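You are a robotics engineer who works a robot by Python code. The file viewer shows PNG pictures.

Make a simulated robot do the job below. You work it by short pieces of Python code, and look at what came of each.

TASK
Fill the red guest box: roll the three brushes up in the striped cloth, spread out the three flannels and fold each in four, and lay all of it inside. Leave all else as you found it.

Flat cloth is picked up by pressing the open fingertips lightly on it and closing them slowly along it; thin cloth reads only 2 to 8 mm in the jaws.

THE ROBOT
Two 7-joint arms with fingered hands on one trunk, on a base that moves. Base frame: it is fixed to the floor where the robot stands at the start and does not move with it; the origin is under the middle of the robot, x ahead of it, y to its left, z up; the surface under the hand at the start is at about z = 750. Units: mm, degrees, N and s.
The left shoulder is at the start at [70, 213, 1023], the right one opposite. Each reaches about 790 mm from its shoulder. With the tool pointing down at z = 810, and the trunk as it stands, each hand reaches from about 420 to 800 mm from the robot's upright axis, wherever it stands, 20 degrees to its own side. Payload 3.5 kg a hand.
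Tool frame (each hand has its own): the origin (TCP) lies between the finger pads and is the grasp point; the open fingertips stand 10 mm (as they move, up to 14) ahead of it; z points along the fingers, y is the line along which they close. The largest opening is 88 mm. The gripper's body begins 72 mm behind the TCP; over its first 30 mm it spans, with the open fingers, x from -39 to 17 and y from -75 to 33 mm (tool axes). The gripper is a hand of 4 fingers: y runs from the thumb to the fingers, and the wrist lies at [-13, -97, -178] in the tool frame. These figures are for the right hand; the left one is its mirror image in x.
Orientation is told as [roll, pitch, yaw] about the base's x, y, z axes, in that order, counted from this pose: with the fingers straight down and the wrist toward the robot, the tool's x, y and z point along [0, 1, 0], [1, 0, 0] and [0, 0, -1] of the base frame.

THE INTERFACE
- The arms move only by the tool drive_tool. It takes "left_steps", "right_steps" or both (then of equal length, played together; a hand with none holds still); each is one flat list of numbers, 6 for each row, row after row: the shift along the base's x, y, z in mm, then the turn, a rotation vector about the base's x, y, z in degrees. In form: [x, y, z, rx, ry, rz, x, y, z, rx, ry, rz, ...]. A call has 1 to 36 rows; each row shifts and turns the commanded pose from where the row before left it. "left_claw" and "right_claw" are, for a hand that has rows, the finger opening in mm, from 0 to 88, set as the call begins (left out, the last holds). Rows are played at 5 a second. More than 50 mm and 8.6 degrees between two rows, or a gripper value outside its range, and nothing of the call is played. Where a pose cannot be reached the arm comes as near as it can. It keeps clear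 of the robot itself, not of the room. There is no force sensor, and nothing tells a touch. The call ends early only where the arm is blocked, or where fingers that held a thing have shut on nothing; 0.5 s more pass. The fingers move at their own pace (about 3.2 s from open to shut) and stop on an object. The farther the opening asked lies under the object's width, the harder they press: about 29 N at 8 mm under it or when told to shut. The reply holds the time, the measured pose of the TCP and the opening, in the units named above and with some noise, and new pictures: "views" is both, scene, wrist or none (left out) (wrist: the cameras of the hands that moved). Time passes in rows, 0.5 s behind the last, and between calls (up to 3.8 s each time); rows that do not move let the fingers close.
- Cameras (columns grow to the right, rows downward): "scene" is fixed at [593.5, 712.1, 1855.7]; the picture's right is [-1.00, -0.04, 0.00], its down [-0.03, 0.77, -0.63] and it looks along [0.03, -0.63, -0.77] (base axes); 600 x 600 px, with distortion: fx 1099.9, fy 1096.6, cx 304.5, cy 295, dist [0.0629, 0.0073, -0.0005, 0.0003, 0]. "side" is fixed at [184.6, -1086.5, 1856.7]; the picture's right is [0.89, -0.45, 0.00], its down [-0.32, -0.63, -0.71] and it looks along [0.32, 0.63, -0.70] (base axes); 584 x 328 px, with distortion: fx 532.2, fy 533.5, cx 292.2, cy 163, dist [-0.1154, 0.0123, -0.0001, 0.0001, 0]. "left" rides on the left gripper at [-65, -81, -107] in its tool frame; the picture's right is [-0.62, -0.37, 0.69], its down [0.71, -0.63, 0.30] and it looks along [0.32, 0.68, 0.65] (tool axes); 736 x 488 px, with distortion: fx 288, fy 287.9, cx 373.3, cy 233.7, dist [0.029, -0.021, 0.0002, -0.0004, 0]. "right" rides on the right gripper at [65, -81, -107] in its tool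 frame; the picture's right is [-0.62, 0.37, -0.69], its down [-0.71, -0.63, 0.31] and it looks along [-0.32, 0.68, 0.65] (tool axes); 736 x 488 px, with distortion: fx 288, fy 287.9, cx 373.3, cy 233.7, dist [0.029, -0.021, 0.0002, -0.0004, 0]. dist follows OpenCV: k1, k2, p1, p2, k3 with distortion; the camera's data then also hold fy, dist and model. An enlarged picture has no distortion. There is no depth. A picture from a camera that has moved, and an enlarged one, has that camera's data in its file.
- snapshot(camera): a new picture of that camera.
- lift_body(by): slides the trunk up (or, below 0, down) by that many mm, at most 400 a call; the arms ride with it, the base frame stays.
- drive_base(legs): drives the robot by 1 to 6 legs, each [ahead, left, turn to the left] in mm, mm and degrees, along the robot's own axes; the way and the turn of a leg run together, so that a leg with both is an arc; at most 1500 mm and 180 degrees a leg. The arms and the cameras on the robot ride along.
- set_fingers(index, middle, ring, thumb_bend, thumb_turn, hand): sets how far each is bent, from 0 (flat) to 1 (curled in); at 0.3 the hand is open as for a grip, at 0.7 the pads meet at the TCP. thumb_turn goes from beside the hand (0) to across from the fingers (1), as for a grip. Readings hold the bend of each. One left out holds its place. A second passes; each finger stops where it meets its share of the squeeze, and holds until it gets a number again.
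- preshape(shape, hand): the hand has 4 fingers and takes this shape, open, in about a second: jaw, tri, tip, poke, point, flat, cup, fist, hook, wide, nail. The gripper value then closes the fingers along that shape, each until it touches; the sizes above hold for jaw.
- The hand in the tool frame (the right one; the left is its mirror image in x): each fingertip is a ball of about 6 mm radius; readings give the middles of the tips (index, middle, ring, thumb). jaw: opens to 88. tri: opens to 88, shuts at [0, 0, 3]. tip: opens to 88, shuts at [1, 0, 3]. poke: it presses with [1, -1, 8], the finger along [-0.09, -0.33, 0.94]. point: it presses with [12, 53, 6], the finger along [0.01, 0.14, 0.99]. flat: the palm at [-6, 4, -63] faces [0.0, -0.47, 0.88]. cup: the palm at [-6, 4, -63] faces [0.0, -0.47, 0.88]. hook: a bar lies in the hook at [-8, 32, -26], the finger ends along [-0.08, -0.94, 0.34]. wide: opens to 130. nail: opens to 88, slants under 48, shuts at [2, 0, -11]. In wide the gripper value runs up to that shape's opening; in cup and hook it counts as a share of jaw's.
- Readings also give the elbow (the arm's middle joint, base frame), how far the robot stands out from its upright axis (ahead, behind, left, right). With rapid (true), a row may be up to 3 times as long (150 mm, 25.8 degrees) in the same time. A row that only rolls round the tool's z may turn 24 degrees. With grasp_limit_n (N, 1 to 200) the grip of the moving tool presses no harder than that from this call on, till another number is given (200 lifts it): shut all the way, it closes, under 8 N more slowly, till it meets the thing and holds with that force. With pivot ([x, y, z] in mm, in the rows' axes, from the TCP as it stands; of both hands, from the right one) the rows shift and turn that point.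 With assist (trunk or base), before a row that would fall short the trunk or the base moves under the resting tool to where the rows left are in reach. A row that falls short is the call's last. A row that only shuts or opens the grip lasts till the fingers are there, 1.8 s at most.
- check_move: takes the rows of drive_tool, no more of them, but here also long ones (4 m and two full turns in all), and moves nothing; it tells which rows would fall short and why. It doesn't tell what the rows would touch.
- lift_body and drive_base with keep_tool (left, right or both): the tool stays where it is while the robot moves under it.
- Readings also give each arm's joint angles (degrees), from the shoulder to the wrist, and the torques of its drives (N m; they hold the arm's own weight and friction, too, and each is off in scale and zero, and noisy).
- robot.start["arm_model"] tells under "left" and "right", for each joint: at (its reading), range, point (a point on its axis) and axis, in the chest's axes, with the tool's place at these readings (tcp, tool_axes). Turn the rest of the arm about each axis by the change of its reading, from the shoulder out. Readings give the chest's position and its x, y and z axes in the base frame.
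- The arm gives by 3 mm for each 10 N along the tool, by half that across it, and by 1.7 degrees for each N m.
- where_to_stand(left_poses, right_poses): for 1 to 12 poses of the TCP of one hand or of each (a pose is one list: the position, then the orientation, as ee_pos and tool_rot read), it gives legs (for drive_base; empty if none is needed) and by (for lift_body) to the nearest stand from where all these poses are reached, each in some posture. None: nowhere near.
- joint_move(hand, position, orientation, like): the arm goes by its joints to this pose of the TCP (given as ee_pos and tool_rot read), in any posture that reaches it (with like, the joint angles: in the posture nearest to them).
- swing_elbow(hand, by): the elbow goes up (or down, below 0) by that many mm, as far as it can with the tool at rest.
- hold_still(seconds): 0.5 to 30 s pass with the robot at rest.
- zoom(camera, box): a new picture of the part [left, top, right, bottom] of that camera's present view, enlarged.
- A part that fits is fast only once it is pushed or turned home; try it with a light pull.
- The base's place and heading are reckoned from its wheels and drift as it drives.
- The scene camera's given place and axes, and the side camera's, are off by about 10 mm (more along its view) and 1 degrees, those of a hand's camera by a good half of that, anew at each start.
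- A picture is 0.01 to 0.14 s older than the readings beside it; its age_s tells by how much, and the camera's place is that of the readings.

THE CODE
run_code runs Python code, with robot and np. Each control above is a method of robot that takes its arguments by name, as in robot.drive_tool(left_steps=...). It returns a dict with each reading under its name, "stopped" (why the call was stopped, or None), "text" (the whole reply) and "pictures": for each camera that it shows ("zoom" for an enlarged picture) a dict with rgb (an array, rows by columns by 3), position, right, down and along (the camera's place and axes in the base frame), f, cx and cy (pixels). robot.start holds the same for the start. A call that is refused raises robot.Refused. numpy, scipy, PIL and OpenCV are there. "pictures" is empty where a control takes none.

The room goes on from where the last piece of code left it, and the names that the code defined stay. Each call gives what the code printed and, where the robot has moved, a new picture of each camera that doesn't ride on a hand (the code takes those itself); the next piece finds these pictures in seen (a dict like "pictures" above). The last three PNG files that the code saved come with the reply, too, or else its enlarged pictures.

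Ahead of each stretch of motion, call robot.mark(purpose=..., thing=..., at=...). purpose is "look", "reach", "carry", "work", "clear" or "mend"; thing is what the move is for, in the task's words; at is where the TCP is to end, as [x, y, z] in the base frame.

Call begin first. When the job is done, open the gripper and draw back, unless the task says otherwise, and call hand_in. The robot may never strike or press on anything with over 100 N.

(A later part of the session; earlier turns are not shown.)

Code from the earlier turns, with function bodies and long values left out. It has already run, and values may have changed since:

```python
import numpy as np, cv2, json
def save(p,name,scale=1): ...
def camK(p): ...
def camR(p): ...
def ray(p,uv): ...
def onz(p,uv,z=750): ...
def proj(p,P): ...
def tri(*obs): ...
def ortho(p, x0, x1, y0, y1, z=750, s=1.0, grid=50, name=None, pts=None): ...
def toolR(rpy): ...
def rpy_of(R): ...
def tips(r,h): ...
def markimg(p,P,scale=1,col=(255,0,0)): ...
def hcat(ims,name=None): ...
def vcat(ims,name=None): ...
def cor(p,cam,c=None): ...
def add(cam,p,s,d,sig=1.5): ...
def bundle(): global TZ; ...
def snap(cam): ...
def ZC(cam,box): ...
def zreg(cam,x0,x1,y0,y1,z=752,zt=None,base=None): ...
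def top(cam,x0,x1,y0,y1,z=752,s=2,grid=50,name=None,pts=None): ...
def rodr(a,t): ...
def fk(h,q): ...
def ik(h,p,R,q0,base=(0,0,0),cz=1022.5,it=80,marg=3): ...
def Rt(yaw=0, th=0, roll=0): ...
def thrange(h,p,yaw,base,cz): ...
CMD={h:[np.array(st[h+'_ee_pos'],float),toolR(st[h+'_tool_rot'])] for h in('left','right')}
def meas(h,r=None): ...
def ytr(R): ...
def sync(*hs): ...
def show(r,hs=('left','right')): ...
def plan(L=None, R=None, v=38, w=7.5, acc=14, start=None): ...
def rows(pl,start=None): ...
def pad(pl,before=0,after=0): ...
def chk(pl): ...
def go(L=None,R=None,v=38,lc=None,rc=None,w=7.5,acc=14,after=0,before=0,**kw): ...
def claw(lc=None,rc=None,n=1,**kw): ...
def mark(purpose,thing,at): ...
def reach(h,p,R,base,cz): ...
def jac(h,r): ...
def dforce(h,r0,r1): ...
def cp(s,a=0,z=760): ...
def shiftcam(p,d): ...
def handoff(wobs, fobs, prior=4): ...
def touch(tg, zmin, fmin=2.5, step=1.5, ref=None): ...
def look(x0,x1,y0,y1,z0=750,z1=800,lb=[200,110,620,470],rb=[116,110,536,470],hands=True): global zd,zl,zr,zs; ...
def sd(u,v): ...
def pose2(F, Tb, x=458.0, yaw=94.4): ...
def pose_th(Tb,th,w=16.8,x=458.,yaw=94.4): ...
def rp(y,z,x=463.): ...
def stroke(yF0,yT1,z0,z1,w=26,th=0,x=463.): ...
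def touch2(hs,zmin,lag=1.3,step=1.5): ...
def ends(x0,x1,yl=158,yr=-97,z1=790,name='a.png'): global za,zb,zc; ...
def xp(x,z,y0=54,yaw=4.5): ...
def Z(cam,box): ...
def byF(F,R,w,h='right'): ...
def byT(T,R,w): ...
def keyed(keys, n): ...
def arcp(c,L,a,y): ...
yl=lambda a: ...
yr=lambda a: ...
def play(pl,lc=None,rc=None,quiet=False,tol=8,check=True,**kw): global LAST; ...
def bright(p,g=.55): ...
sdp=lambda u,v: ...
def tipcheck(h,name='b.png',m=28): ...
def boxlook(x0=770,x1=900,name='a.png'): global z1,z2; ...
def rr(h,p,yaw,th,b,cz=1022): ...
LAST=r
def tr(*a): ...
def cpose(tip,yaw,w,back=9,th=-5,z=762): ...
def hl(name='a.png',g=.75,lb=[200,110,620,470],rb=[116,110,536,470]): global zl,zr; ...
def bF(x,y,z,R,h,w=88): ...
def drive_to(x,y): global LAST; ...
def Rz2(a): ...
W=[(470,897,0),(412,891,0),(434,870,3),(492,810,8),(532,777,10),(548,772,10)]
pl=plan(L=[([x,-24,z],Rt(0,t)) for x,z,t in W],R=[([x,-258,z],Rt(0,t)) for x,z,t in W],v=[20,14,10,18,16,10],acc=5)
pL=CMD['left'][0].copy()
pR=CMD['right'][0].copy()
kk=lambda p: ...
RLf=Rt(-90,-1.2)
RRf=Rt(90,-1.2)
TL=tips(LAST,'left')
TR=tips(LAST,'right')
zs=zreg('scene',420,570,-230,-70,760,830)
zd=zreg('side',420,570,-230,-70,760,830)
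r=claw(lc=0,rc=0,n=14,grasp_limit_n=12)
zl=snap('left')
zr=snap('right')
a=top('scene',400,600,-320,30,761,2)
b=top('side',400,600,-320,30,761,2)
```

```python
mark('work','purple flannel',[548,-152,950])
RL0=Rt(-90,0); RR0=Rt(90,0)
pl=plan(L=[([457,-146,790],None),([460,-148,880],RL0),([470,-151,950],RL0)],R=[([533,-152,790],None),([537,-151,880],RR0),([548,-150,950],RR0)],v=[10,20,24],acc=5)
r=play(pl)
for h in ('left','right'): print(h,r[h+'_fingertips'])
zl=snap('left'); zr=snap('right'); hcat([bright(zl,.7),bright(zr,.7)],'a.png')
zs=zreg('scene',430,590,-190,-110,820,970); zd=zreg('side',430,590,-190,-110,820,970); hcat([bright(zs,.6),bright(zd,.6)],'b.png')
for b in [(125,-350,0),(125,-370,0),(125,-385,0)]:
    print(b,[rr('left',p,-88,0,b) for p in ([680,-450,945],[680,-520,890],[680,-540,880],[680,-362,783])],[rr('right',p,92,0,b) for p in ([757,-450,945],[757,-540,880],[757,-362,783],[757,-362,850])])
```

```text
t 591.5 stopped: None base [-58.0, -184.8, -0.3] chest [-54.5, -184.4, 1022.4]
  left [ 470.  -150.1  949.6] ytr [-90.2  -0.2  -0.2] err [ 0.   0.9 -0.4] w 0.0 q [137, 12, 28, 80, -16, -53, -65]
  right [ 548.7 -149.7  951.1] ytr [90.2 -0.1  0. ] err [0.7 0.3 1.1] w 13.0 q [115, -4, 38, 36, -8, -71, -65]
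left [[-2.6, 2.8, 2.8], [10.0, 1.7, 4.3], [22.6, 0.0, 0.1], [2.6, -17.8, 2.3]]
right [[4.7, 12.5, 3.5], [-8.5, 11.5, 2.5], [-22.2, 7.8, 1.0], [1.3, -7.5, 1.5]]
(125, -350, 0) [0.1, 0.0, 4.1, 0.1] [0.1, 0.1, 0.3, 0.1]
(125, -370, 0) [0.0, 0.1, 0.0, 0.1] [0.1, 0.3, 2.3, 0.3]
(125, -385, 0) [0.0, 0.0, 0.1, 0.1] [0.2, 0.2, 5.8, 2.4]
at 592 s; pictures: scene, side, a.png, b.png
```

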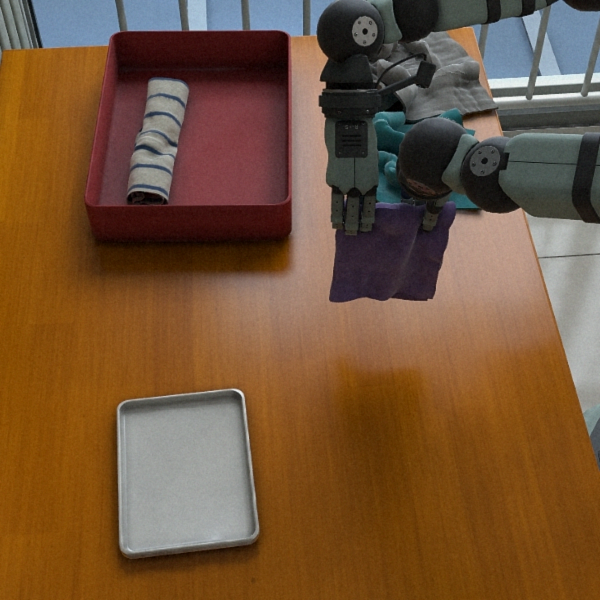

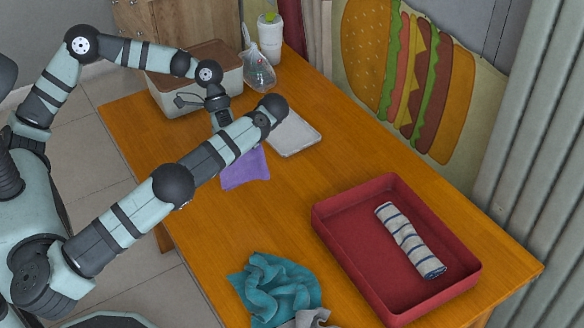

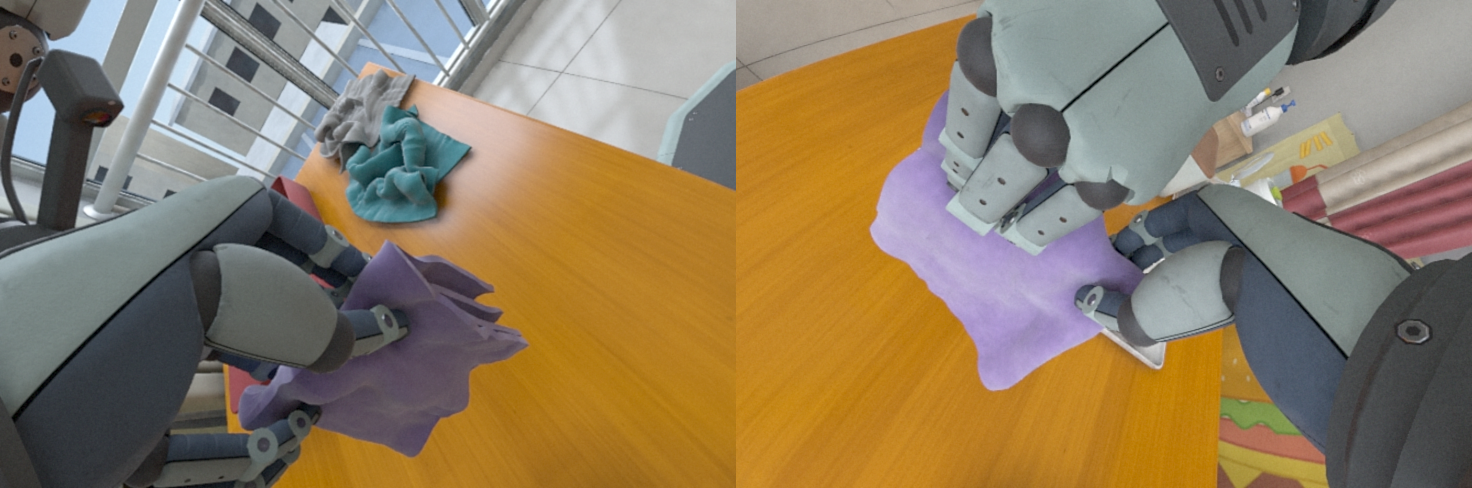

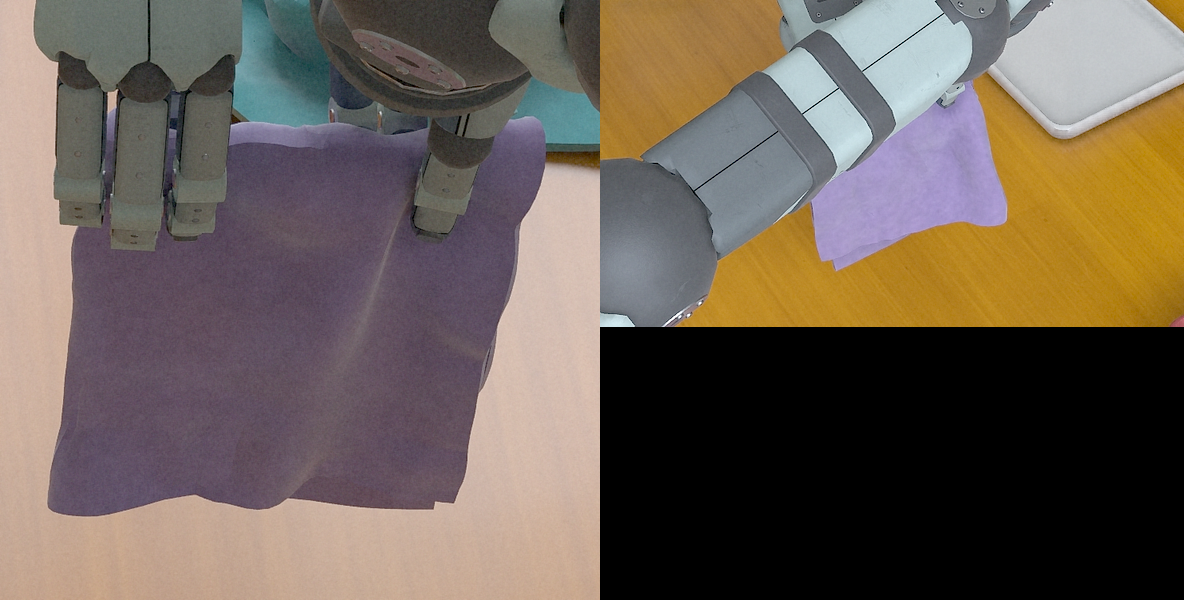

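```python
mark('carry','purple flannel',[731,-322,950])
r=drive_to(124,-355)
TL=tips(LAST,'left'); TR=tips(LAST,'right'); print(TL.round(1),TR.round(1))
zs=zreg('scene',610,780,-370,-280,810,970); zd=zreg('side',610,780,-370,-280,810,970)
hcat([markimg(zs,np.r_[TL,TR],1.3),markimg(zd,np.r_[TL,TR],1.6)],'b.png')
```

```text
t 594.9 stopped: None base [123.8, -355.7, -0.2] chest [126.2, -354.0, 1022.6]
  left [ 651.  -319.9  950. ] ytr [-90.2   0.    0. ] err [0. 0. 0.] w 0.0 q [137, 12, 27, 80, -16, -53, -65]
  right [ 729.  -318.6  951.4] ytr [90.3  0.   0. ] err [0. 0. 0.] w 13.0 q [115, -4, 38, 36, -8, -71, -65]
[[ 648.4 -322.7  947.2]
 [ 661.  -321.6  945.7]
 [ 673.6 -320.   949.9]
 [ 653.7 -302.1  947.7]] [[ 724.2 -306.1  947.9]
 [ 737.4 -307.1  948.9]
 [ 751.2 -310.7  950.4]
 [ 727.7 -326.1  949.9]]
at 596 s; pictures: scene, side, b.png
```

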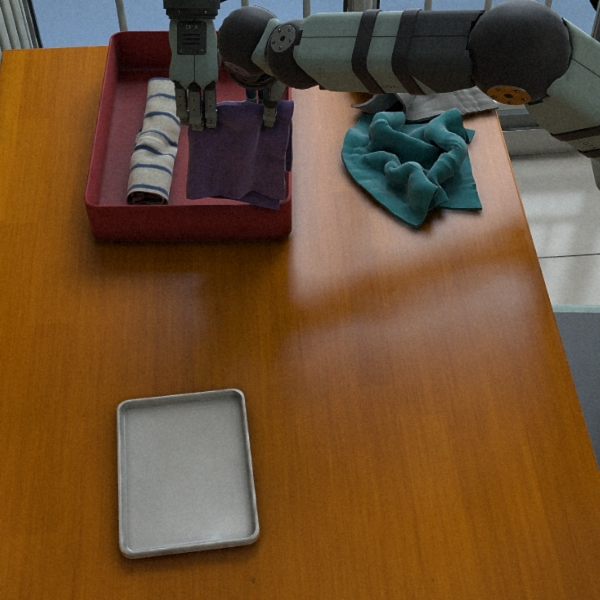

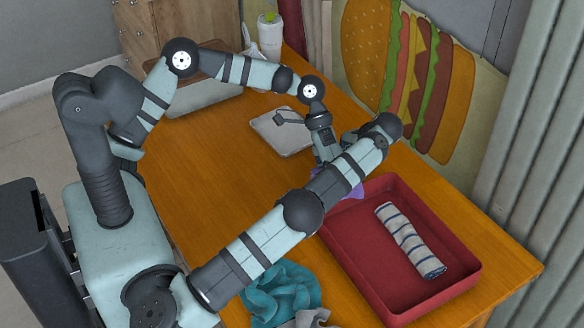

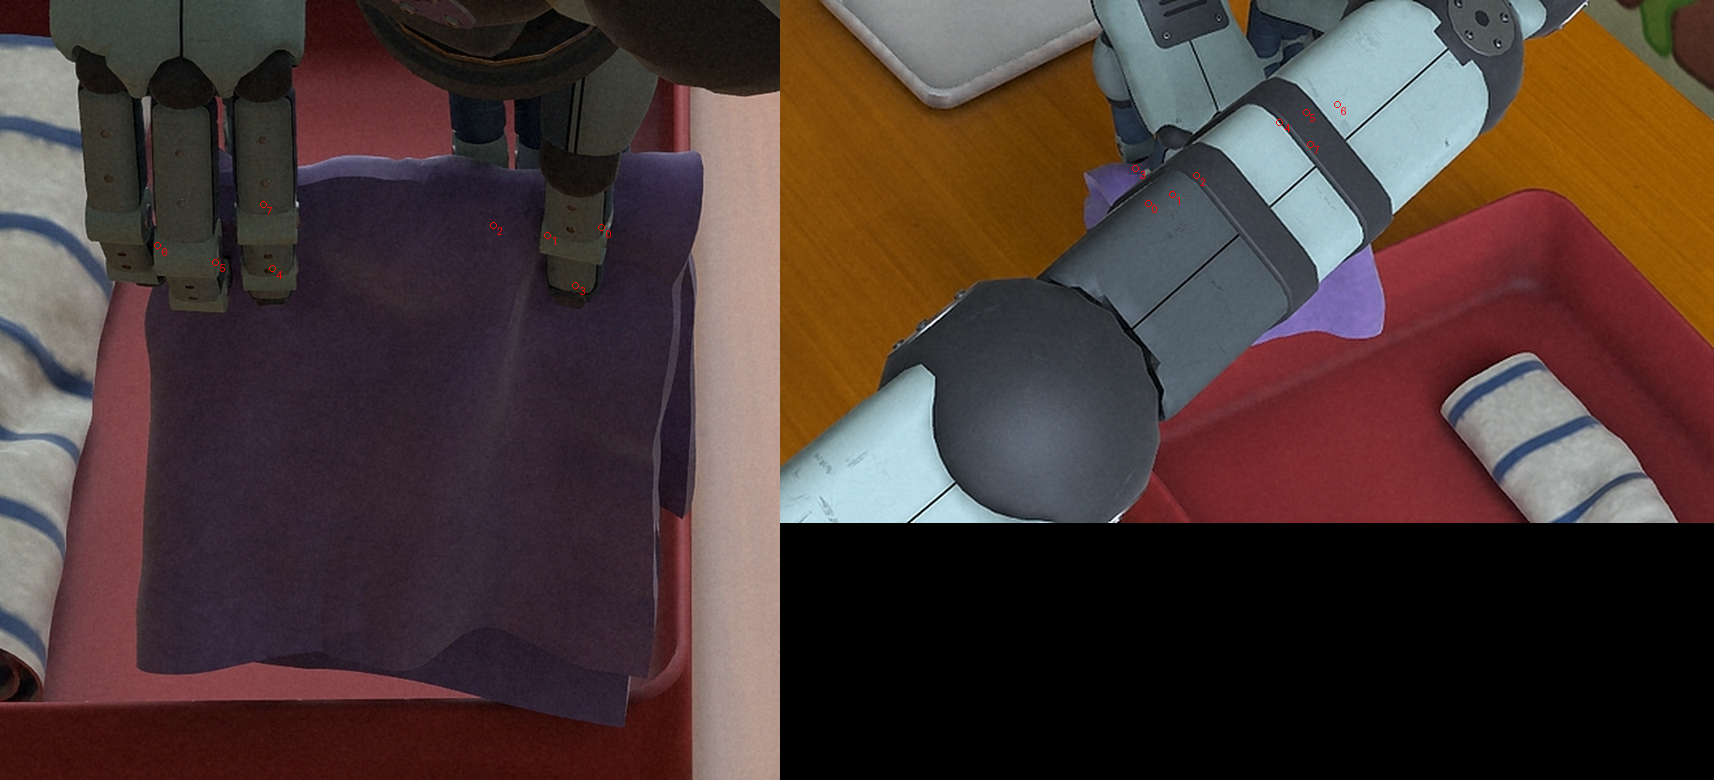

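```python
zl=ZC('left',[330,210,570,420]); save(bright(zl,.55),'a.png',1.5)
zs=zreg('scene',610,780,-370,-280,810,970); save(bright(zs,.55),'b.png',1.3)
```

```text
at 596 s; pictures: a.png, b.png
```

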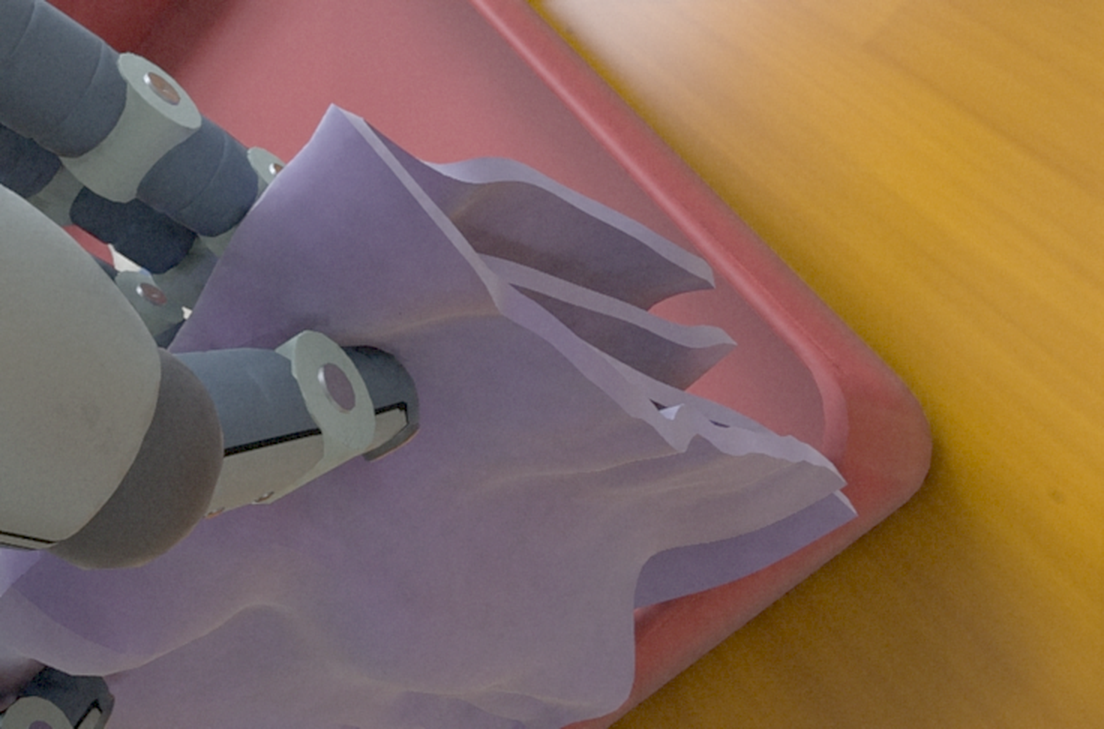

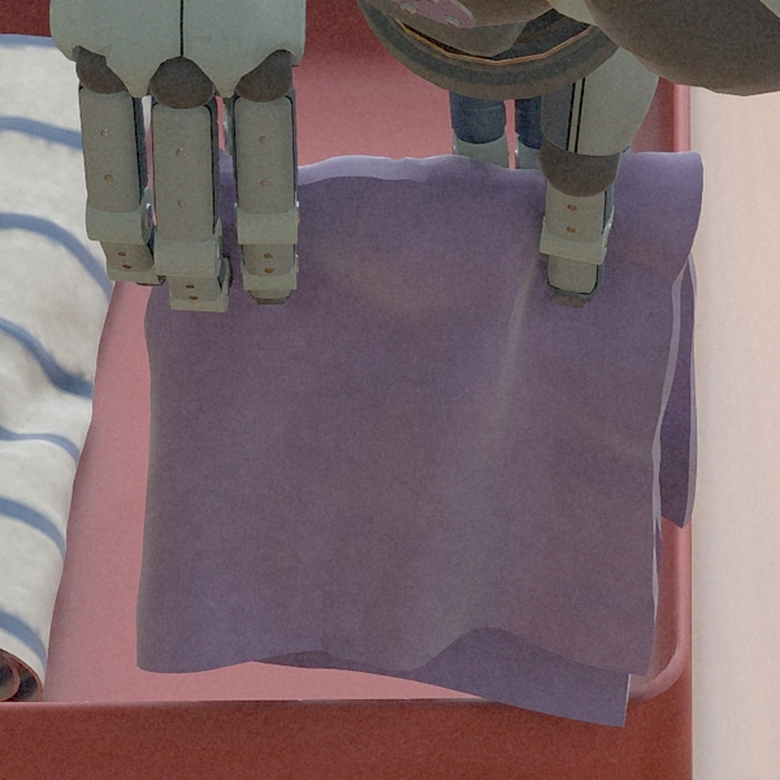

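```python
mark('carry','purple flannel',[756,-364,785])
W=[(668,-345,957),(681,-450,946),(682,-526,901),(682,-504,876),(681,-440,822),(680,-392,792),(679,-364,785)]
RL1=Rt(-89,0); RR1=Rt(91,0)
pl=plan(L=[([x,y,z],RL1) for x,y,z in W],R=[([x+78,y+2,z],RR1) for x,y,z in W],v=[20,26,18,10,16,14,10],acc=5)
r=play(pl)
zl=snap('left'); zr=snap('right'); hcat([bright(zl,.6),bright(zr,.6)],'a.png')
a=top('scene',620,830,-530,-290,770,3); b=top('side',620,830,-530,-290,770,3); hcat([a,b],'b.png')
```

```text
right hand would fall short: row 4 (row 4: the arm would meet the robot's body; short by 4.0 mm and 0.0 degrees; another posture of the arm reaches the last pose; with assist the robot looks for a place from which the rows are in reach)
left fingertips at the last pose, as now bent (base frame): [[676.0, -367.0, 782.0], [689.0, -366.0, 780.0], [702.0, -364.0, 784.0], [681.0, -347.0, 782.0]]
right fingertips at the last pose, as now bent (base frame): [[752.0, -350.0, 782.0], [766.0, -351.0, 782.0], [780.0, -354.0, 784.0], [757.0, -370.0, 784.0]]
Traceback (most recent call last):
  File "code219", line 5, in <module>
    r=play(pl)
  File "code120", line 9, in play
    if not t.startswith('every row'): print(t); raise RuntimeError('not in reach; nothing played of this part')
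                                                ^^^^^^^^^^^^^^^^^^^^^^^^^^^^^^^^^^^^^^^^^^^^^^^^^^^^^^^^^^^^^^^
RuntimeError: not in reach; nothing played of this part
at 596 s; pictures: scene, side
```

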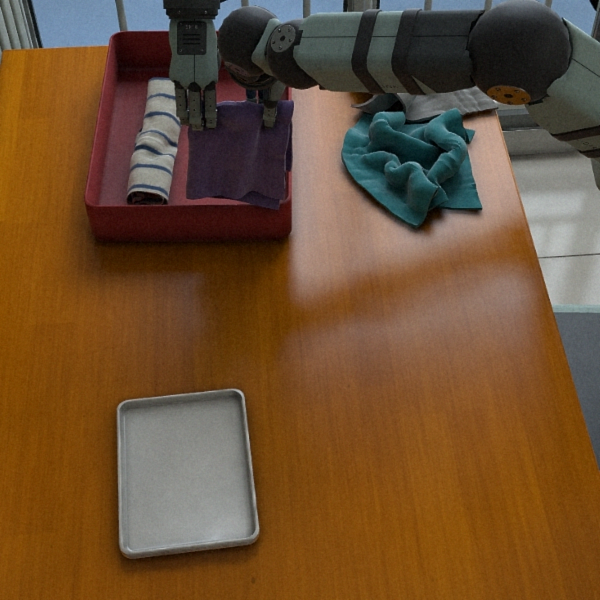

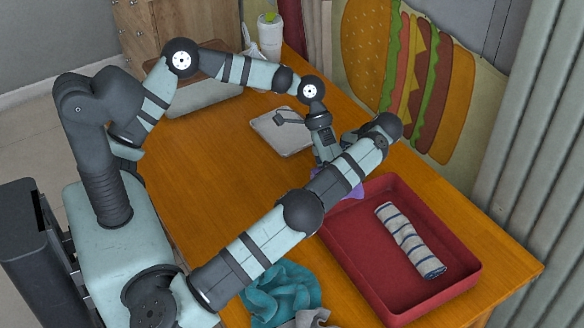

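```python
def ok(pl):
    N=len(next(iter(pl.values())))
    t=robot.check_move(**rows({h:x[:36] for h,x in pl.items()}))['text']; return t.startswith('every'),t.split('\n')[0][:160]
for W0 in ([(664,-350,951),(678,-450,940)],[(660,-355,951),(675,-455,938)],[(658,-370,950),(678,-470,935)]):
    W=W0+[(682,-526,901),(682,-504,876),(681,-440,822),(680,-392,792),(679,-364,785)]
    pl=plan(L=[([x,y,z],RL1) for x,y,z in W],R=[([x+78,y+2,z],RR1) for x,y,z in W],v=[20,26,18,10,16,14,10],acc=5)
    o,t=ok(pl); print(W0,len(pl['left']),o,t)
    if o: break
```

```text
[(664, -350, 951), (678, -450, 940)] 31 True every row is in reach
at 596 s; pictures: scene, side
```

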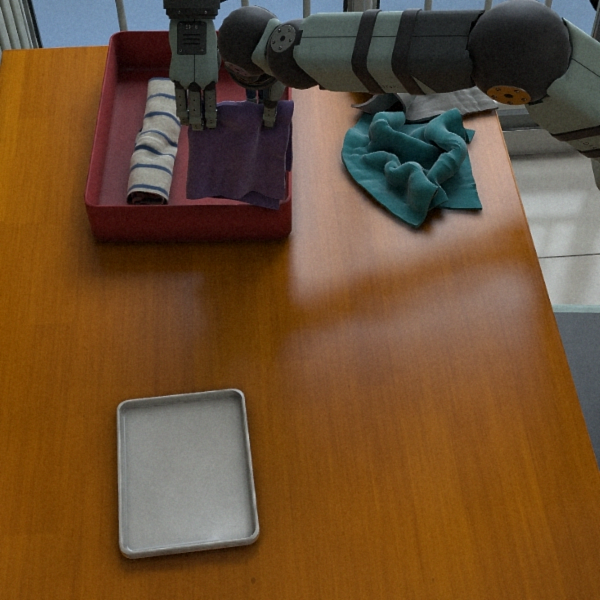

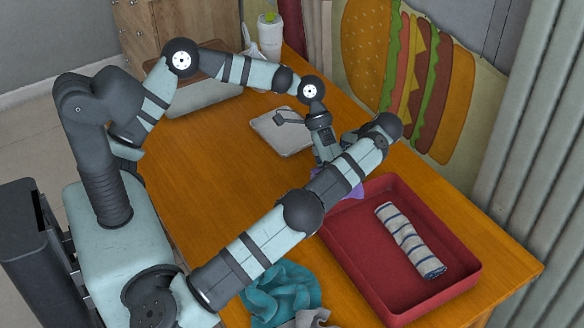

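```python
r=play(pl)
zl=snap('left'); zr=snap('right'); hcat([bright(zl,.6),bright(zr,.6)],'a.png')
a=top('scene',620,830,-530,-290,770,3); b=top('side',620,830,-530,-290,770,3); hcat([a,b],'b.png')
```

```text
t 602.4 stopped: None base [123.8, -355.8, -0.2] chest [126.8, -354.6, 1021.8]
  left [ 679.6 -364.5  784.2] ytr [-89.2   0.   -0.1] err [ 0.6 -0.5 -0.8] w 0.0 q [115, 2, 23, 70, -20, -39, -68]
  right [ 758.7 -362.9  784.1] ytr [91.1  0.  -0.2] err [ 1.7 -0.9 -0.9] w 12.8 q [92, -4, 34, 21, -8, -69, -79]
at 602 s; pictures: scene, side, a.png, b.png
```

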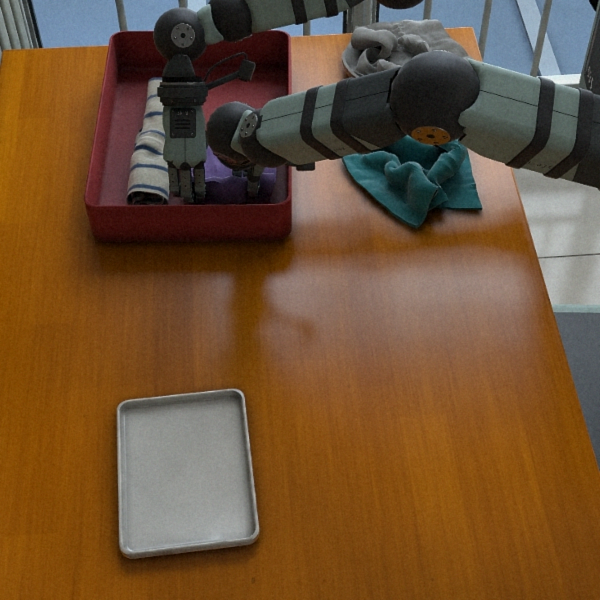

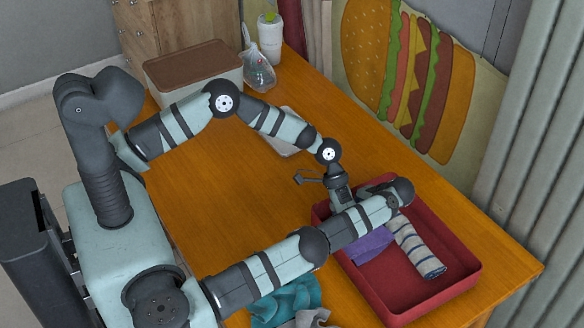

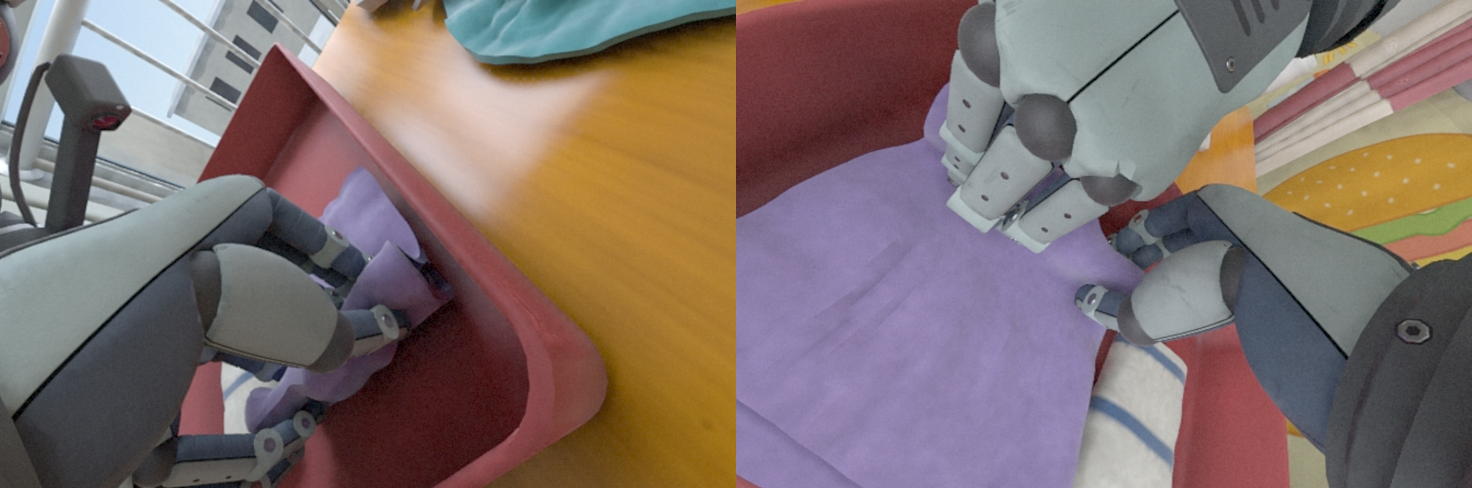

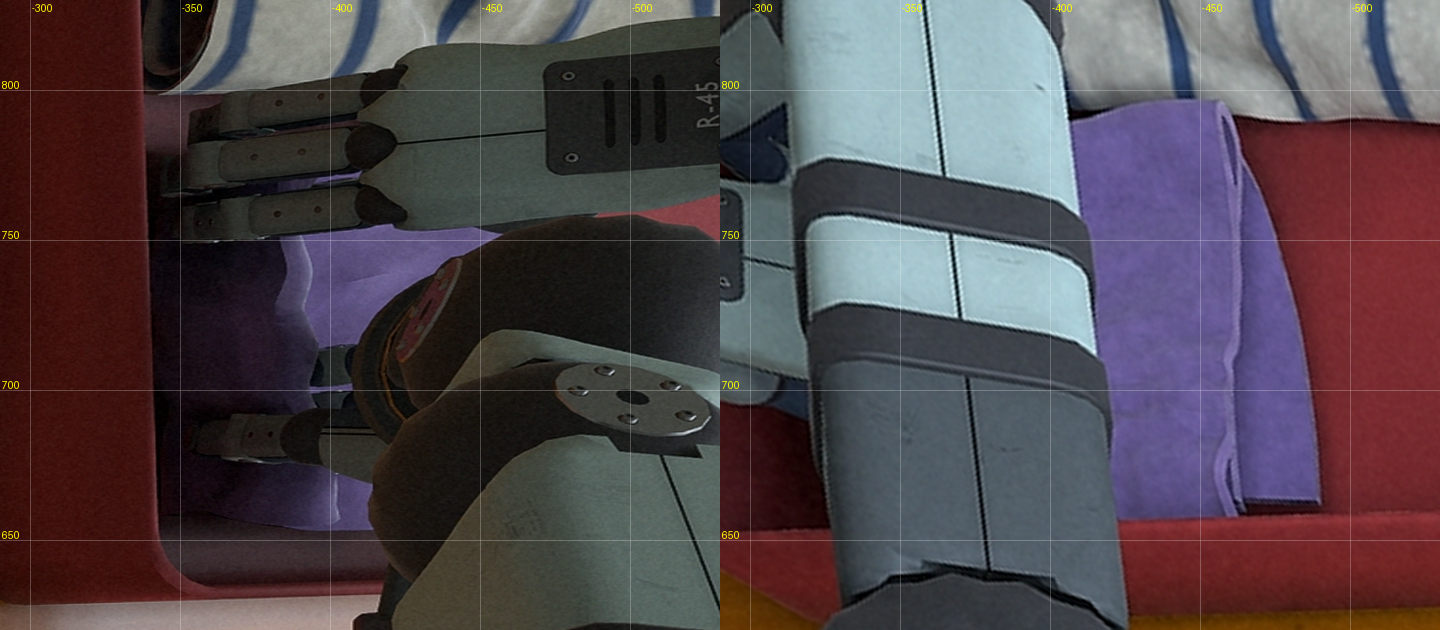

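```python
pL=CMD['left'][0].copy(); pR=CMD['right'][0].copy()
mark('clear','purple flannel',pR+[-30,-40,110])
kk=lambda p,R:keyed([(0,p,R),(6,p+[0,2,5],R),(8,p+[0,2,10],R),(11,p+[0,0,45],R)],11)
play({'left':kk(pL,RL1),'right':kk(pR,RR1)},lc=54,rc=60,grasp_limit_n=200,quiet=True)
go(L=[([660,-335,875],Rt(-70,0)),([580,-215,885],Rt(-15,0))],R=[([735,-400,875],Rt(72,0)),([590,-500,885],Rt(15,0))],v=32,acc=9)
a=top('scene',620,830,-530,-290,772,3); b=top('side',620,830,-530,-290,772,3); hcat([a,b],'b.png')
zs=zreg('scene',640,800,-500,-320,750,800); zd=zreg('side',640,800,-500,-320,750,800); hcat([bright(zs,.6),bright(zd,.6)],'a.png')
```

```text
t 610.5 stopped: None base [123.8, -355.7, -0.2] chest [125.2, -354.6, 1022.8]
  left [ 579.6 -215.6  885.5] ytr [-15.1   0.    0. ] err [-0.4 -0.6  0.5] w 52.8 q [160, 15, 19, 130, 15, 5, -12]
  right [ 590.  -500.6  885.4] ytr [14.9 -0.2  0.2] err [ 0.  -0.6  0.4] w 59.4 q [154, 25, 28, 128, 27, 5, -17]
at 611 s; pictures: scene, side, b.png, a.png
```

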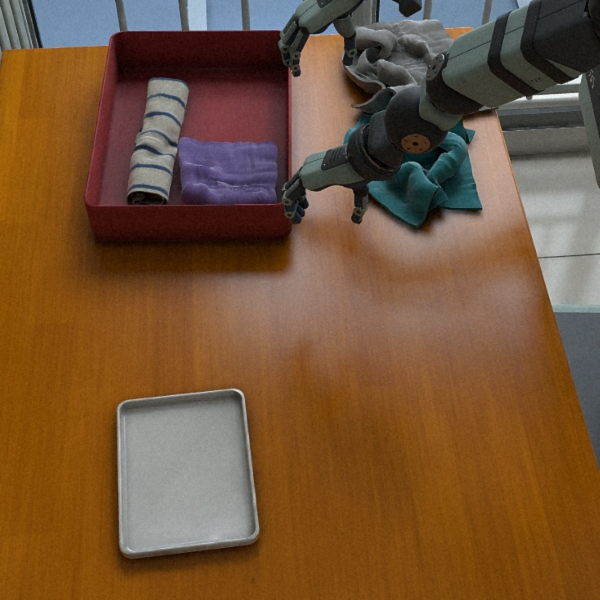

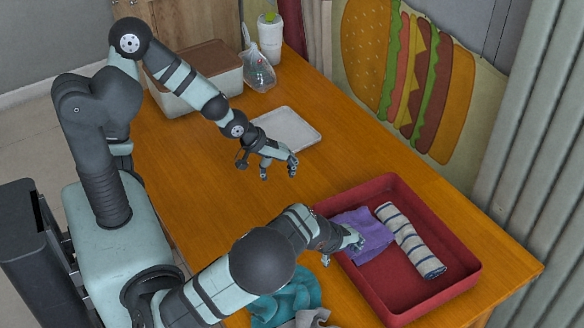

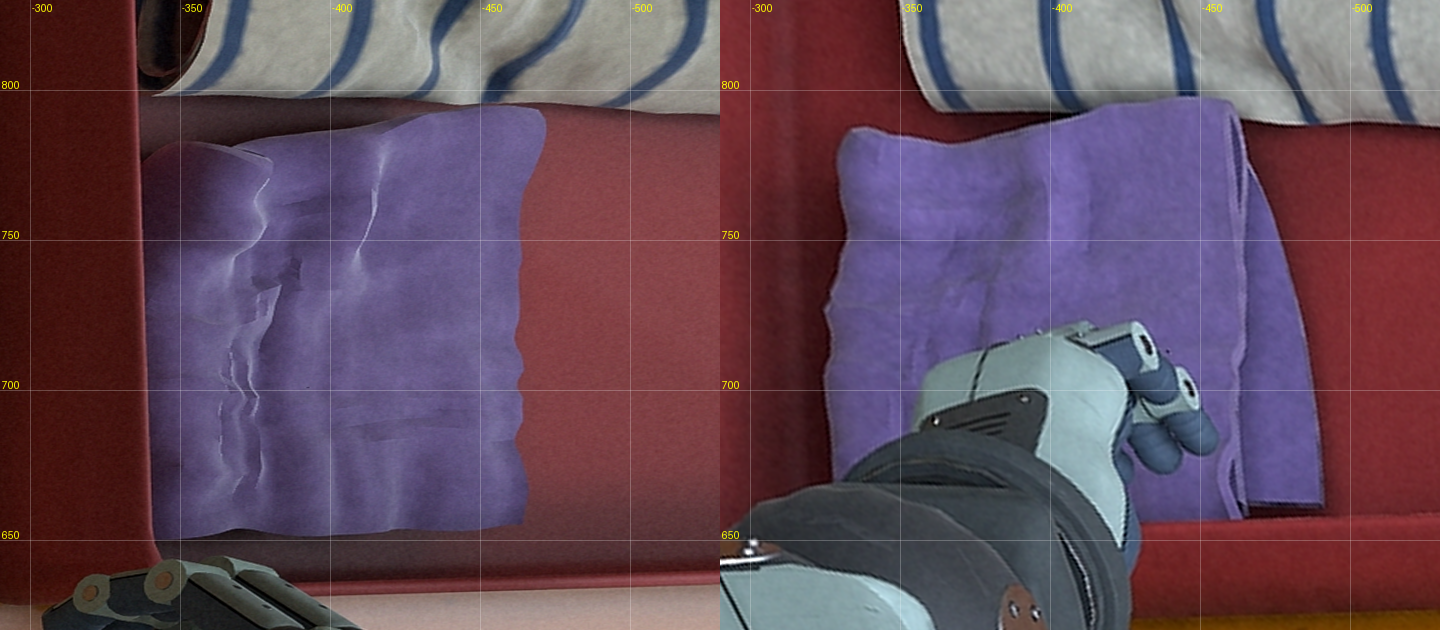

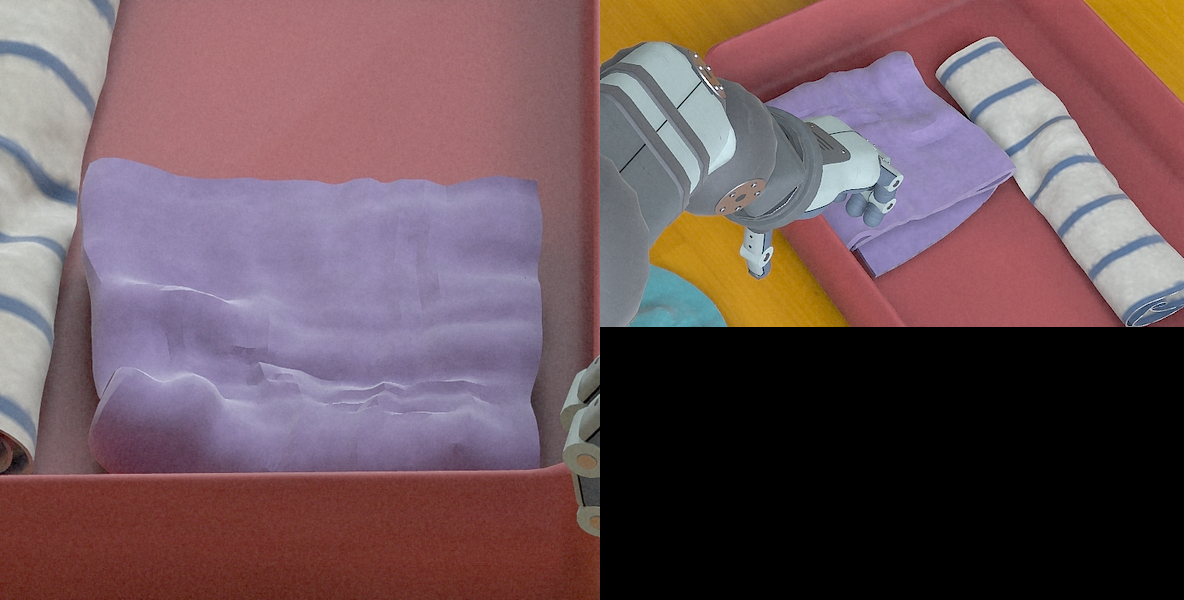

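```python
mark('reach','teal flannel',[412,-530,885])
r=drive_to(-55,-385)
zl=snap('left'); zr=snap('right'); hcat([bright(zl,.65),bright(zr,.65)],'a.png')
a=top('scene',310,600,-600,-290,760,2.5); b=top('right',310,600,-600,-290,760,2.5); hcat([a,b],'b.png')
```

```text
t 612.5 stopped: None base [-53.3, -384.8, -0.2] chest [-53.1, -382.9, 1022.9]
  left [ 401.  -243.5  886.4] ytr [-15.1  -0.1   0. ] err [0. 0. 0.] w 52.8 q [160, 15, 19, 131, 15, 5, -12]
  right [ 411.9 -528.5  886.3] ytr [15.  -0.3  0.2] err [0. 0. 0.] w 59.4 q [154, 25, 28, 128, 27, 5, -17]
at 612 s; pictures: scene, side, a.png, b.png
```

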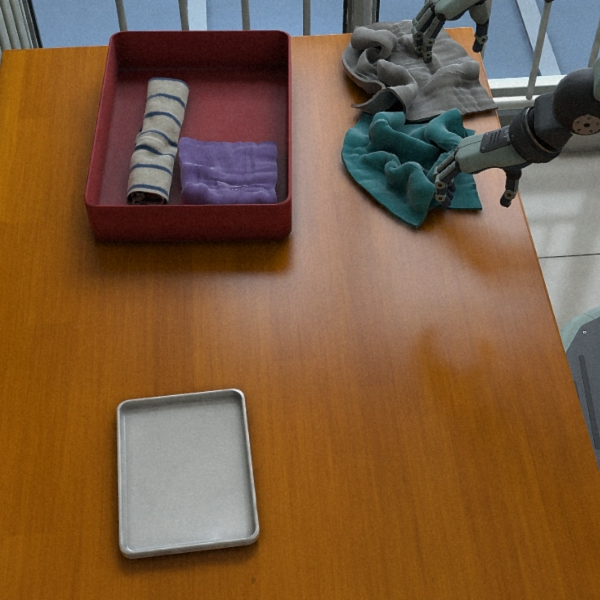

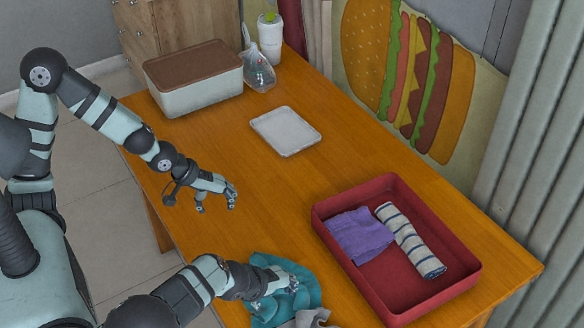

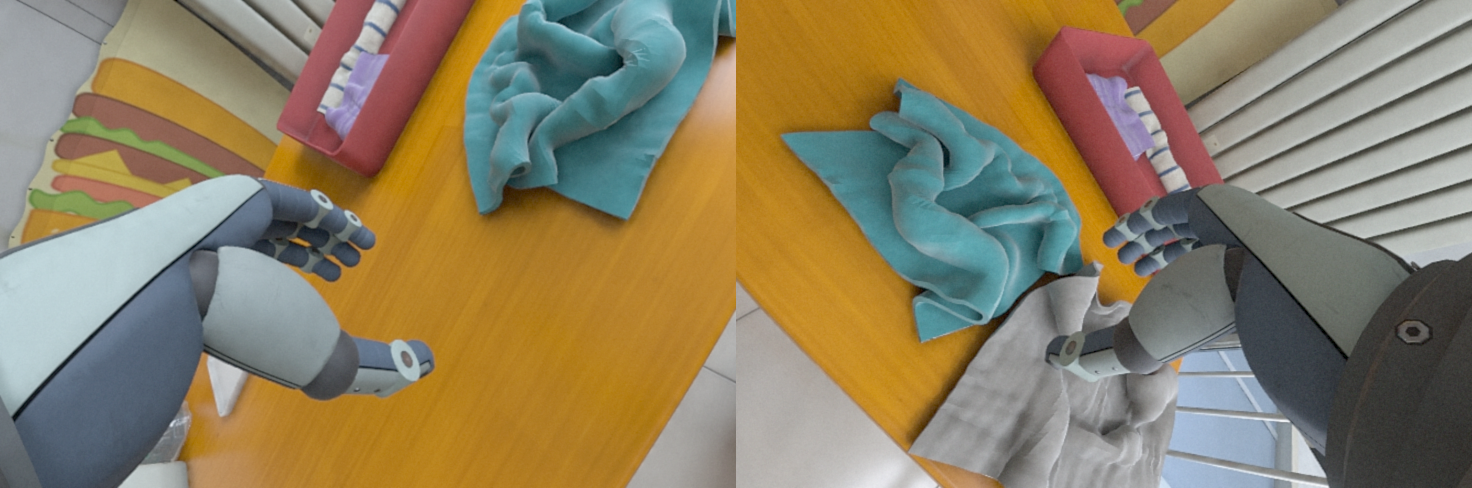

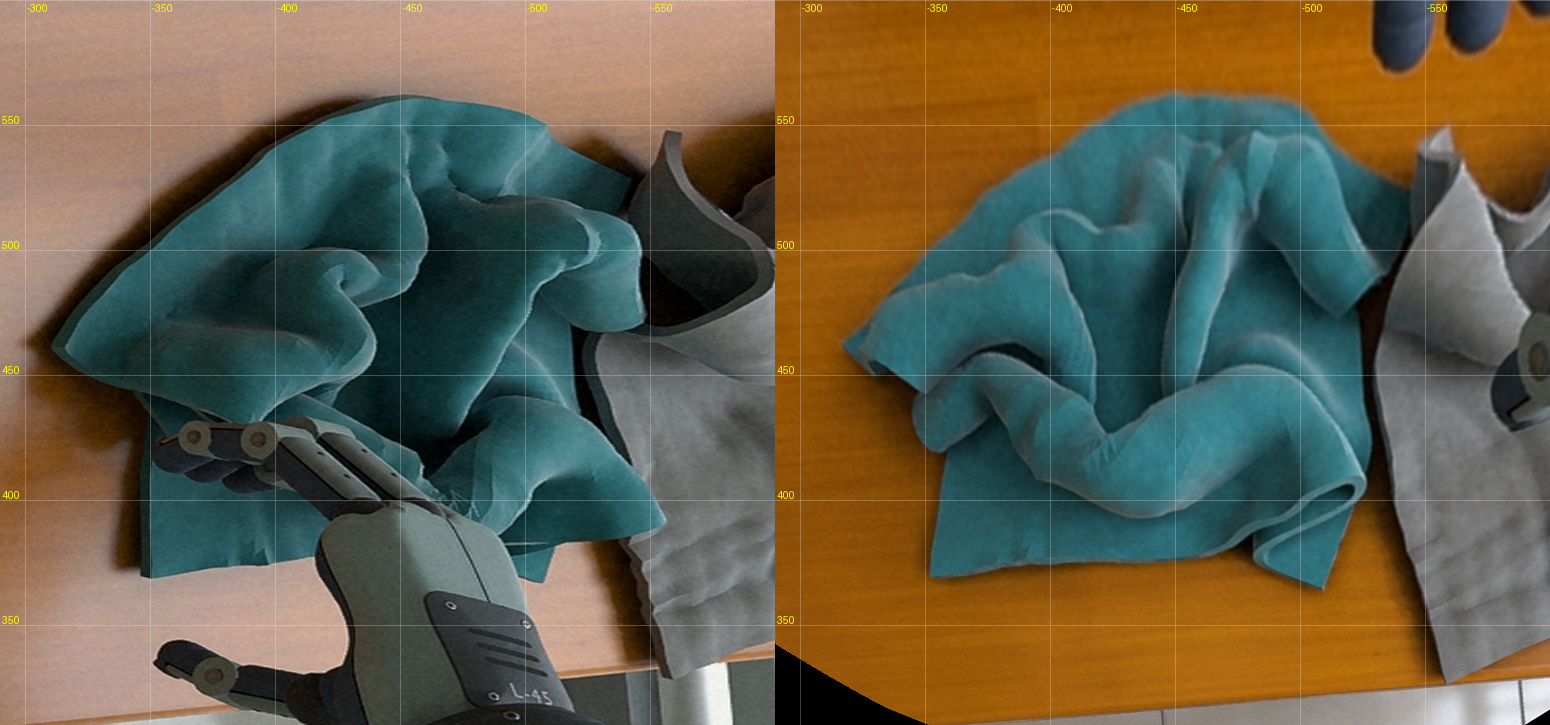

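```python
zl=ZC('left',[440,120,660,250]); zr=ZC('right',[150,240,290,355]); hcat([bright(zl,.6),bright(zr,.6)],'a.png')
zr2=ZC('right',[250,180,400,290]); zs=zreg('scene',420,510,-380,-300,750,790); hcat([bright(zr2,.6),bright(zs,.6)],'b.png')
```

```text
at 612 s; pictures: a.png, b.png
```

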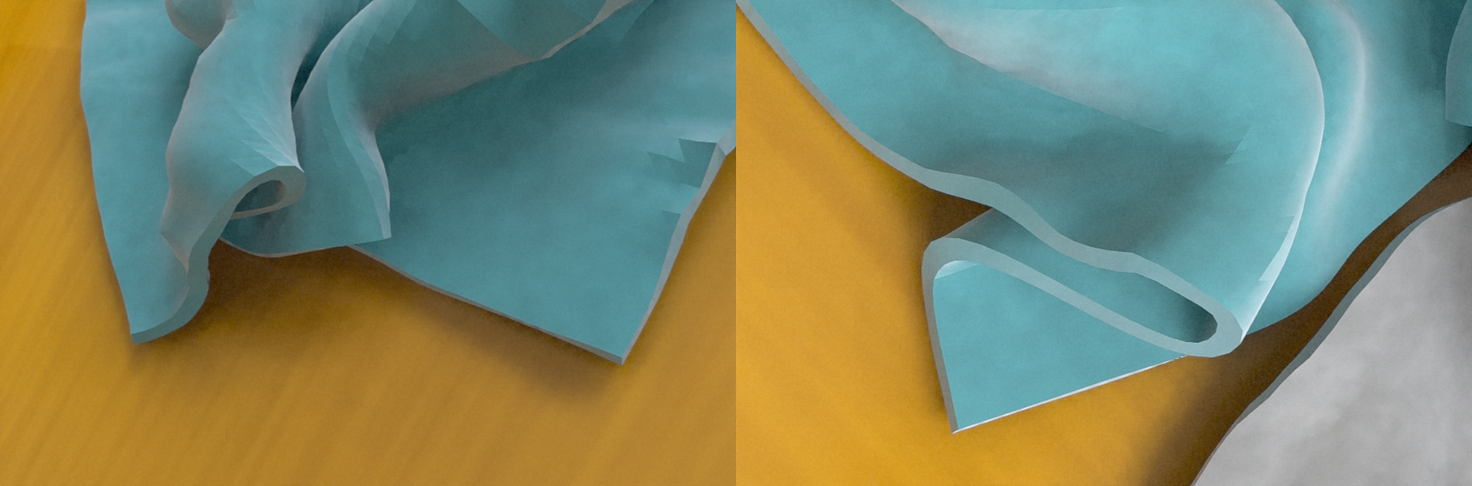

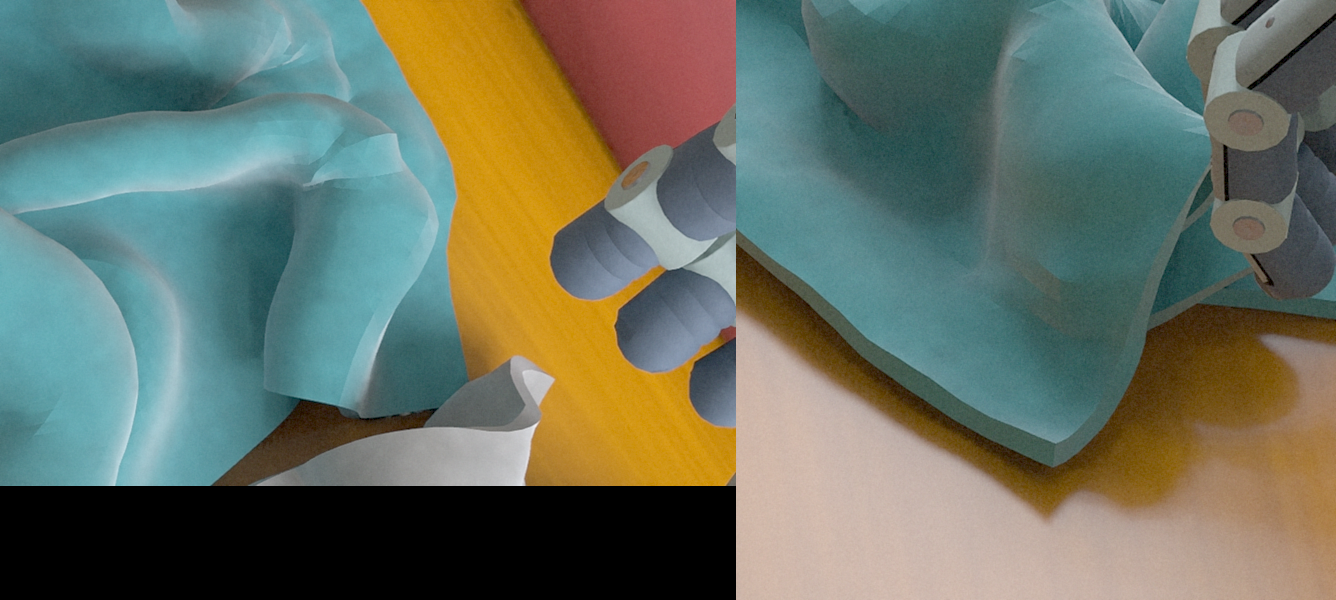

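```python
zr3=ZC('right',[120,60,240,170]); zd=zreg('side',420,510,-400,-300,750,790); hcat([bright(zr3,.6),bright(zd,.6)],'a.png')
zs=zreg('scene',420,510,-400,-300,750,790); hcat([bright(zl,.6),bright(zs,.6)],'b.png')
```

```text
at 612 s; pictures: a.png, b.png
```

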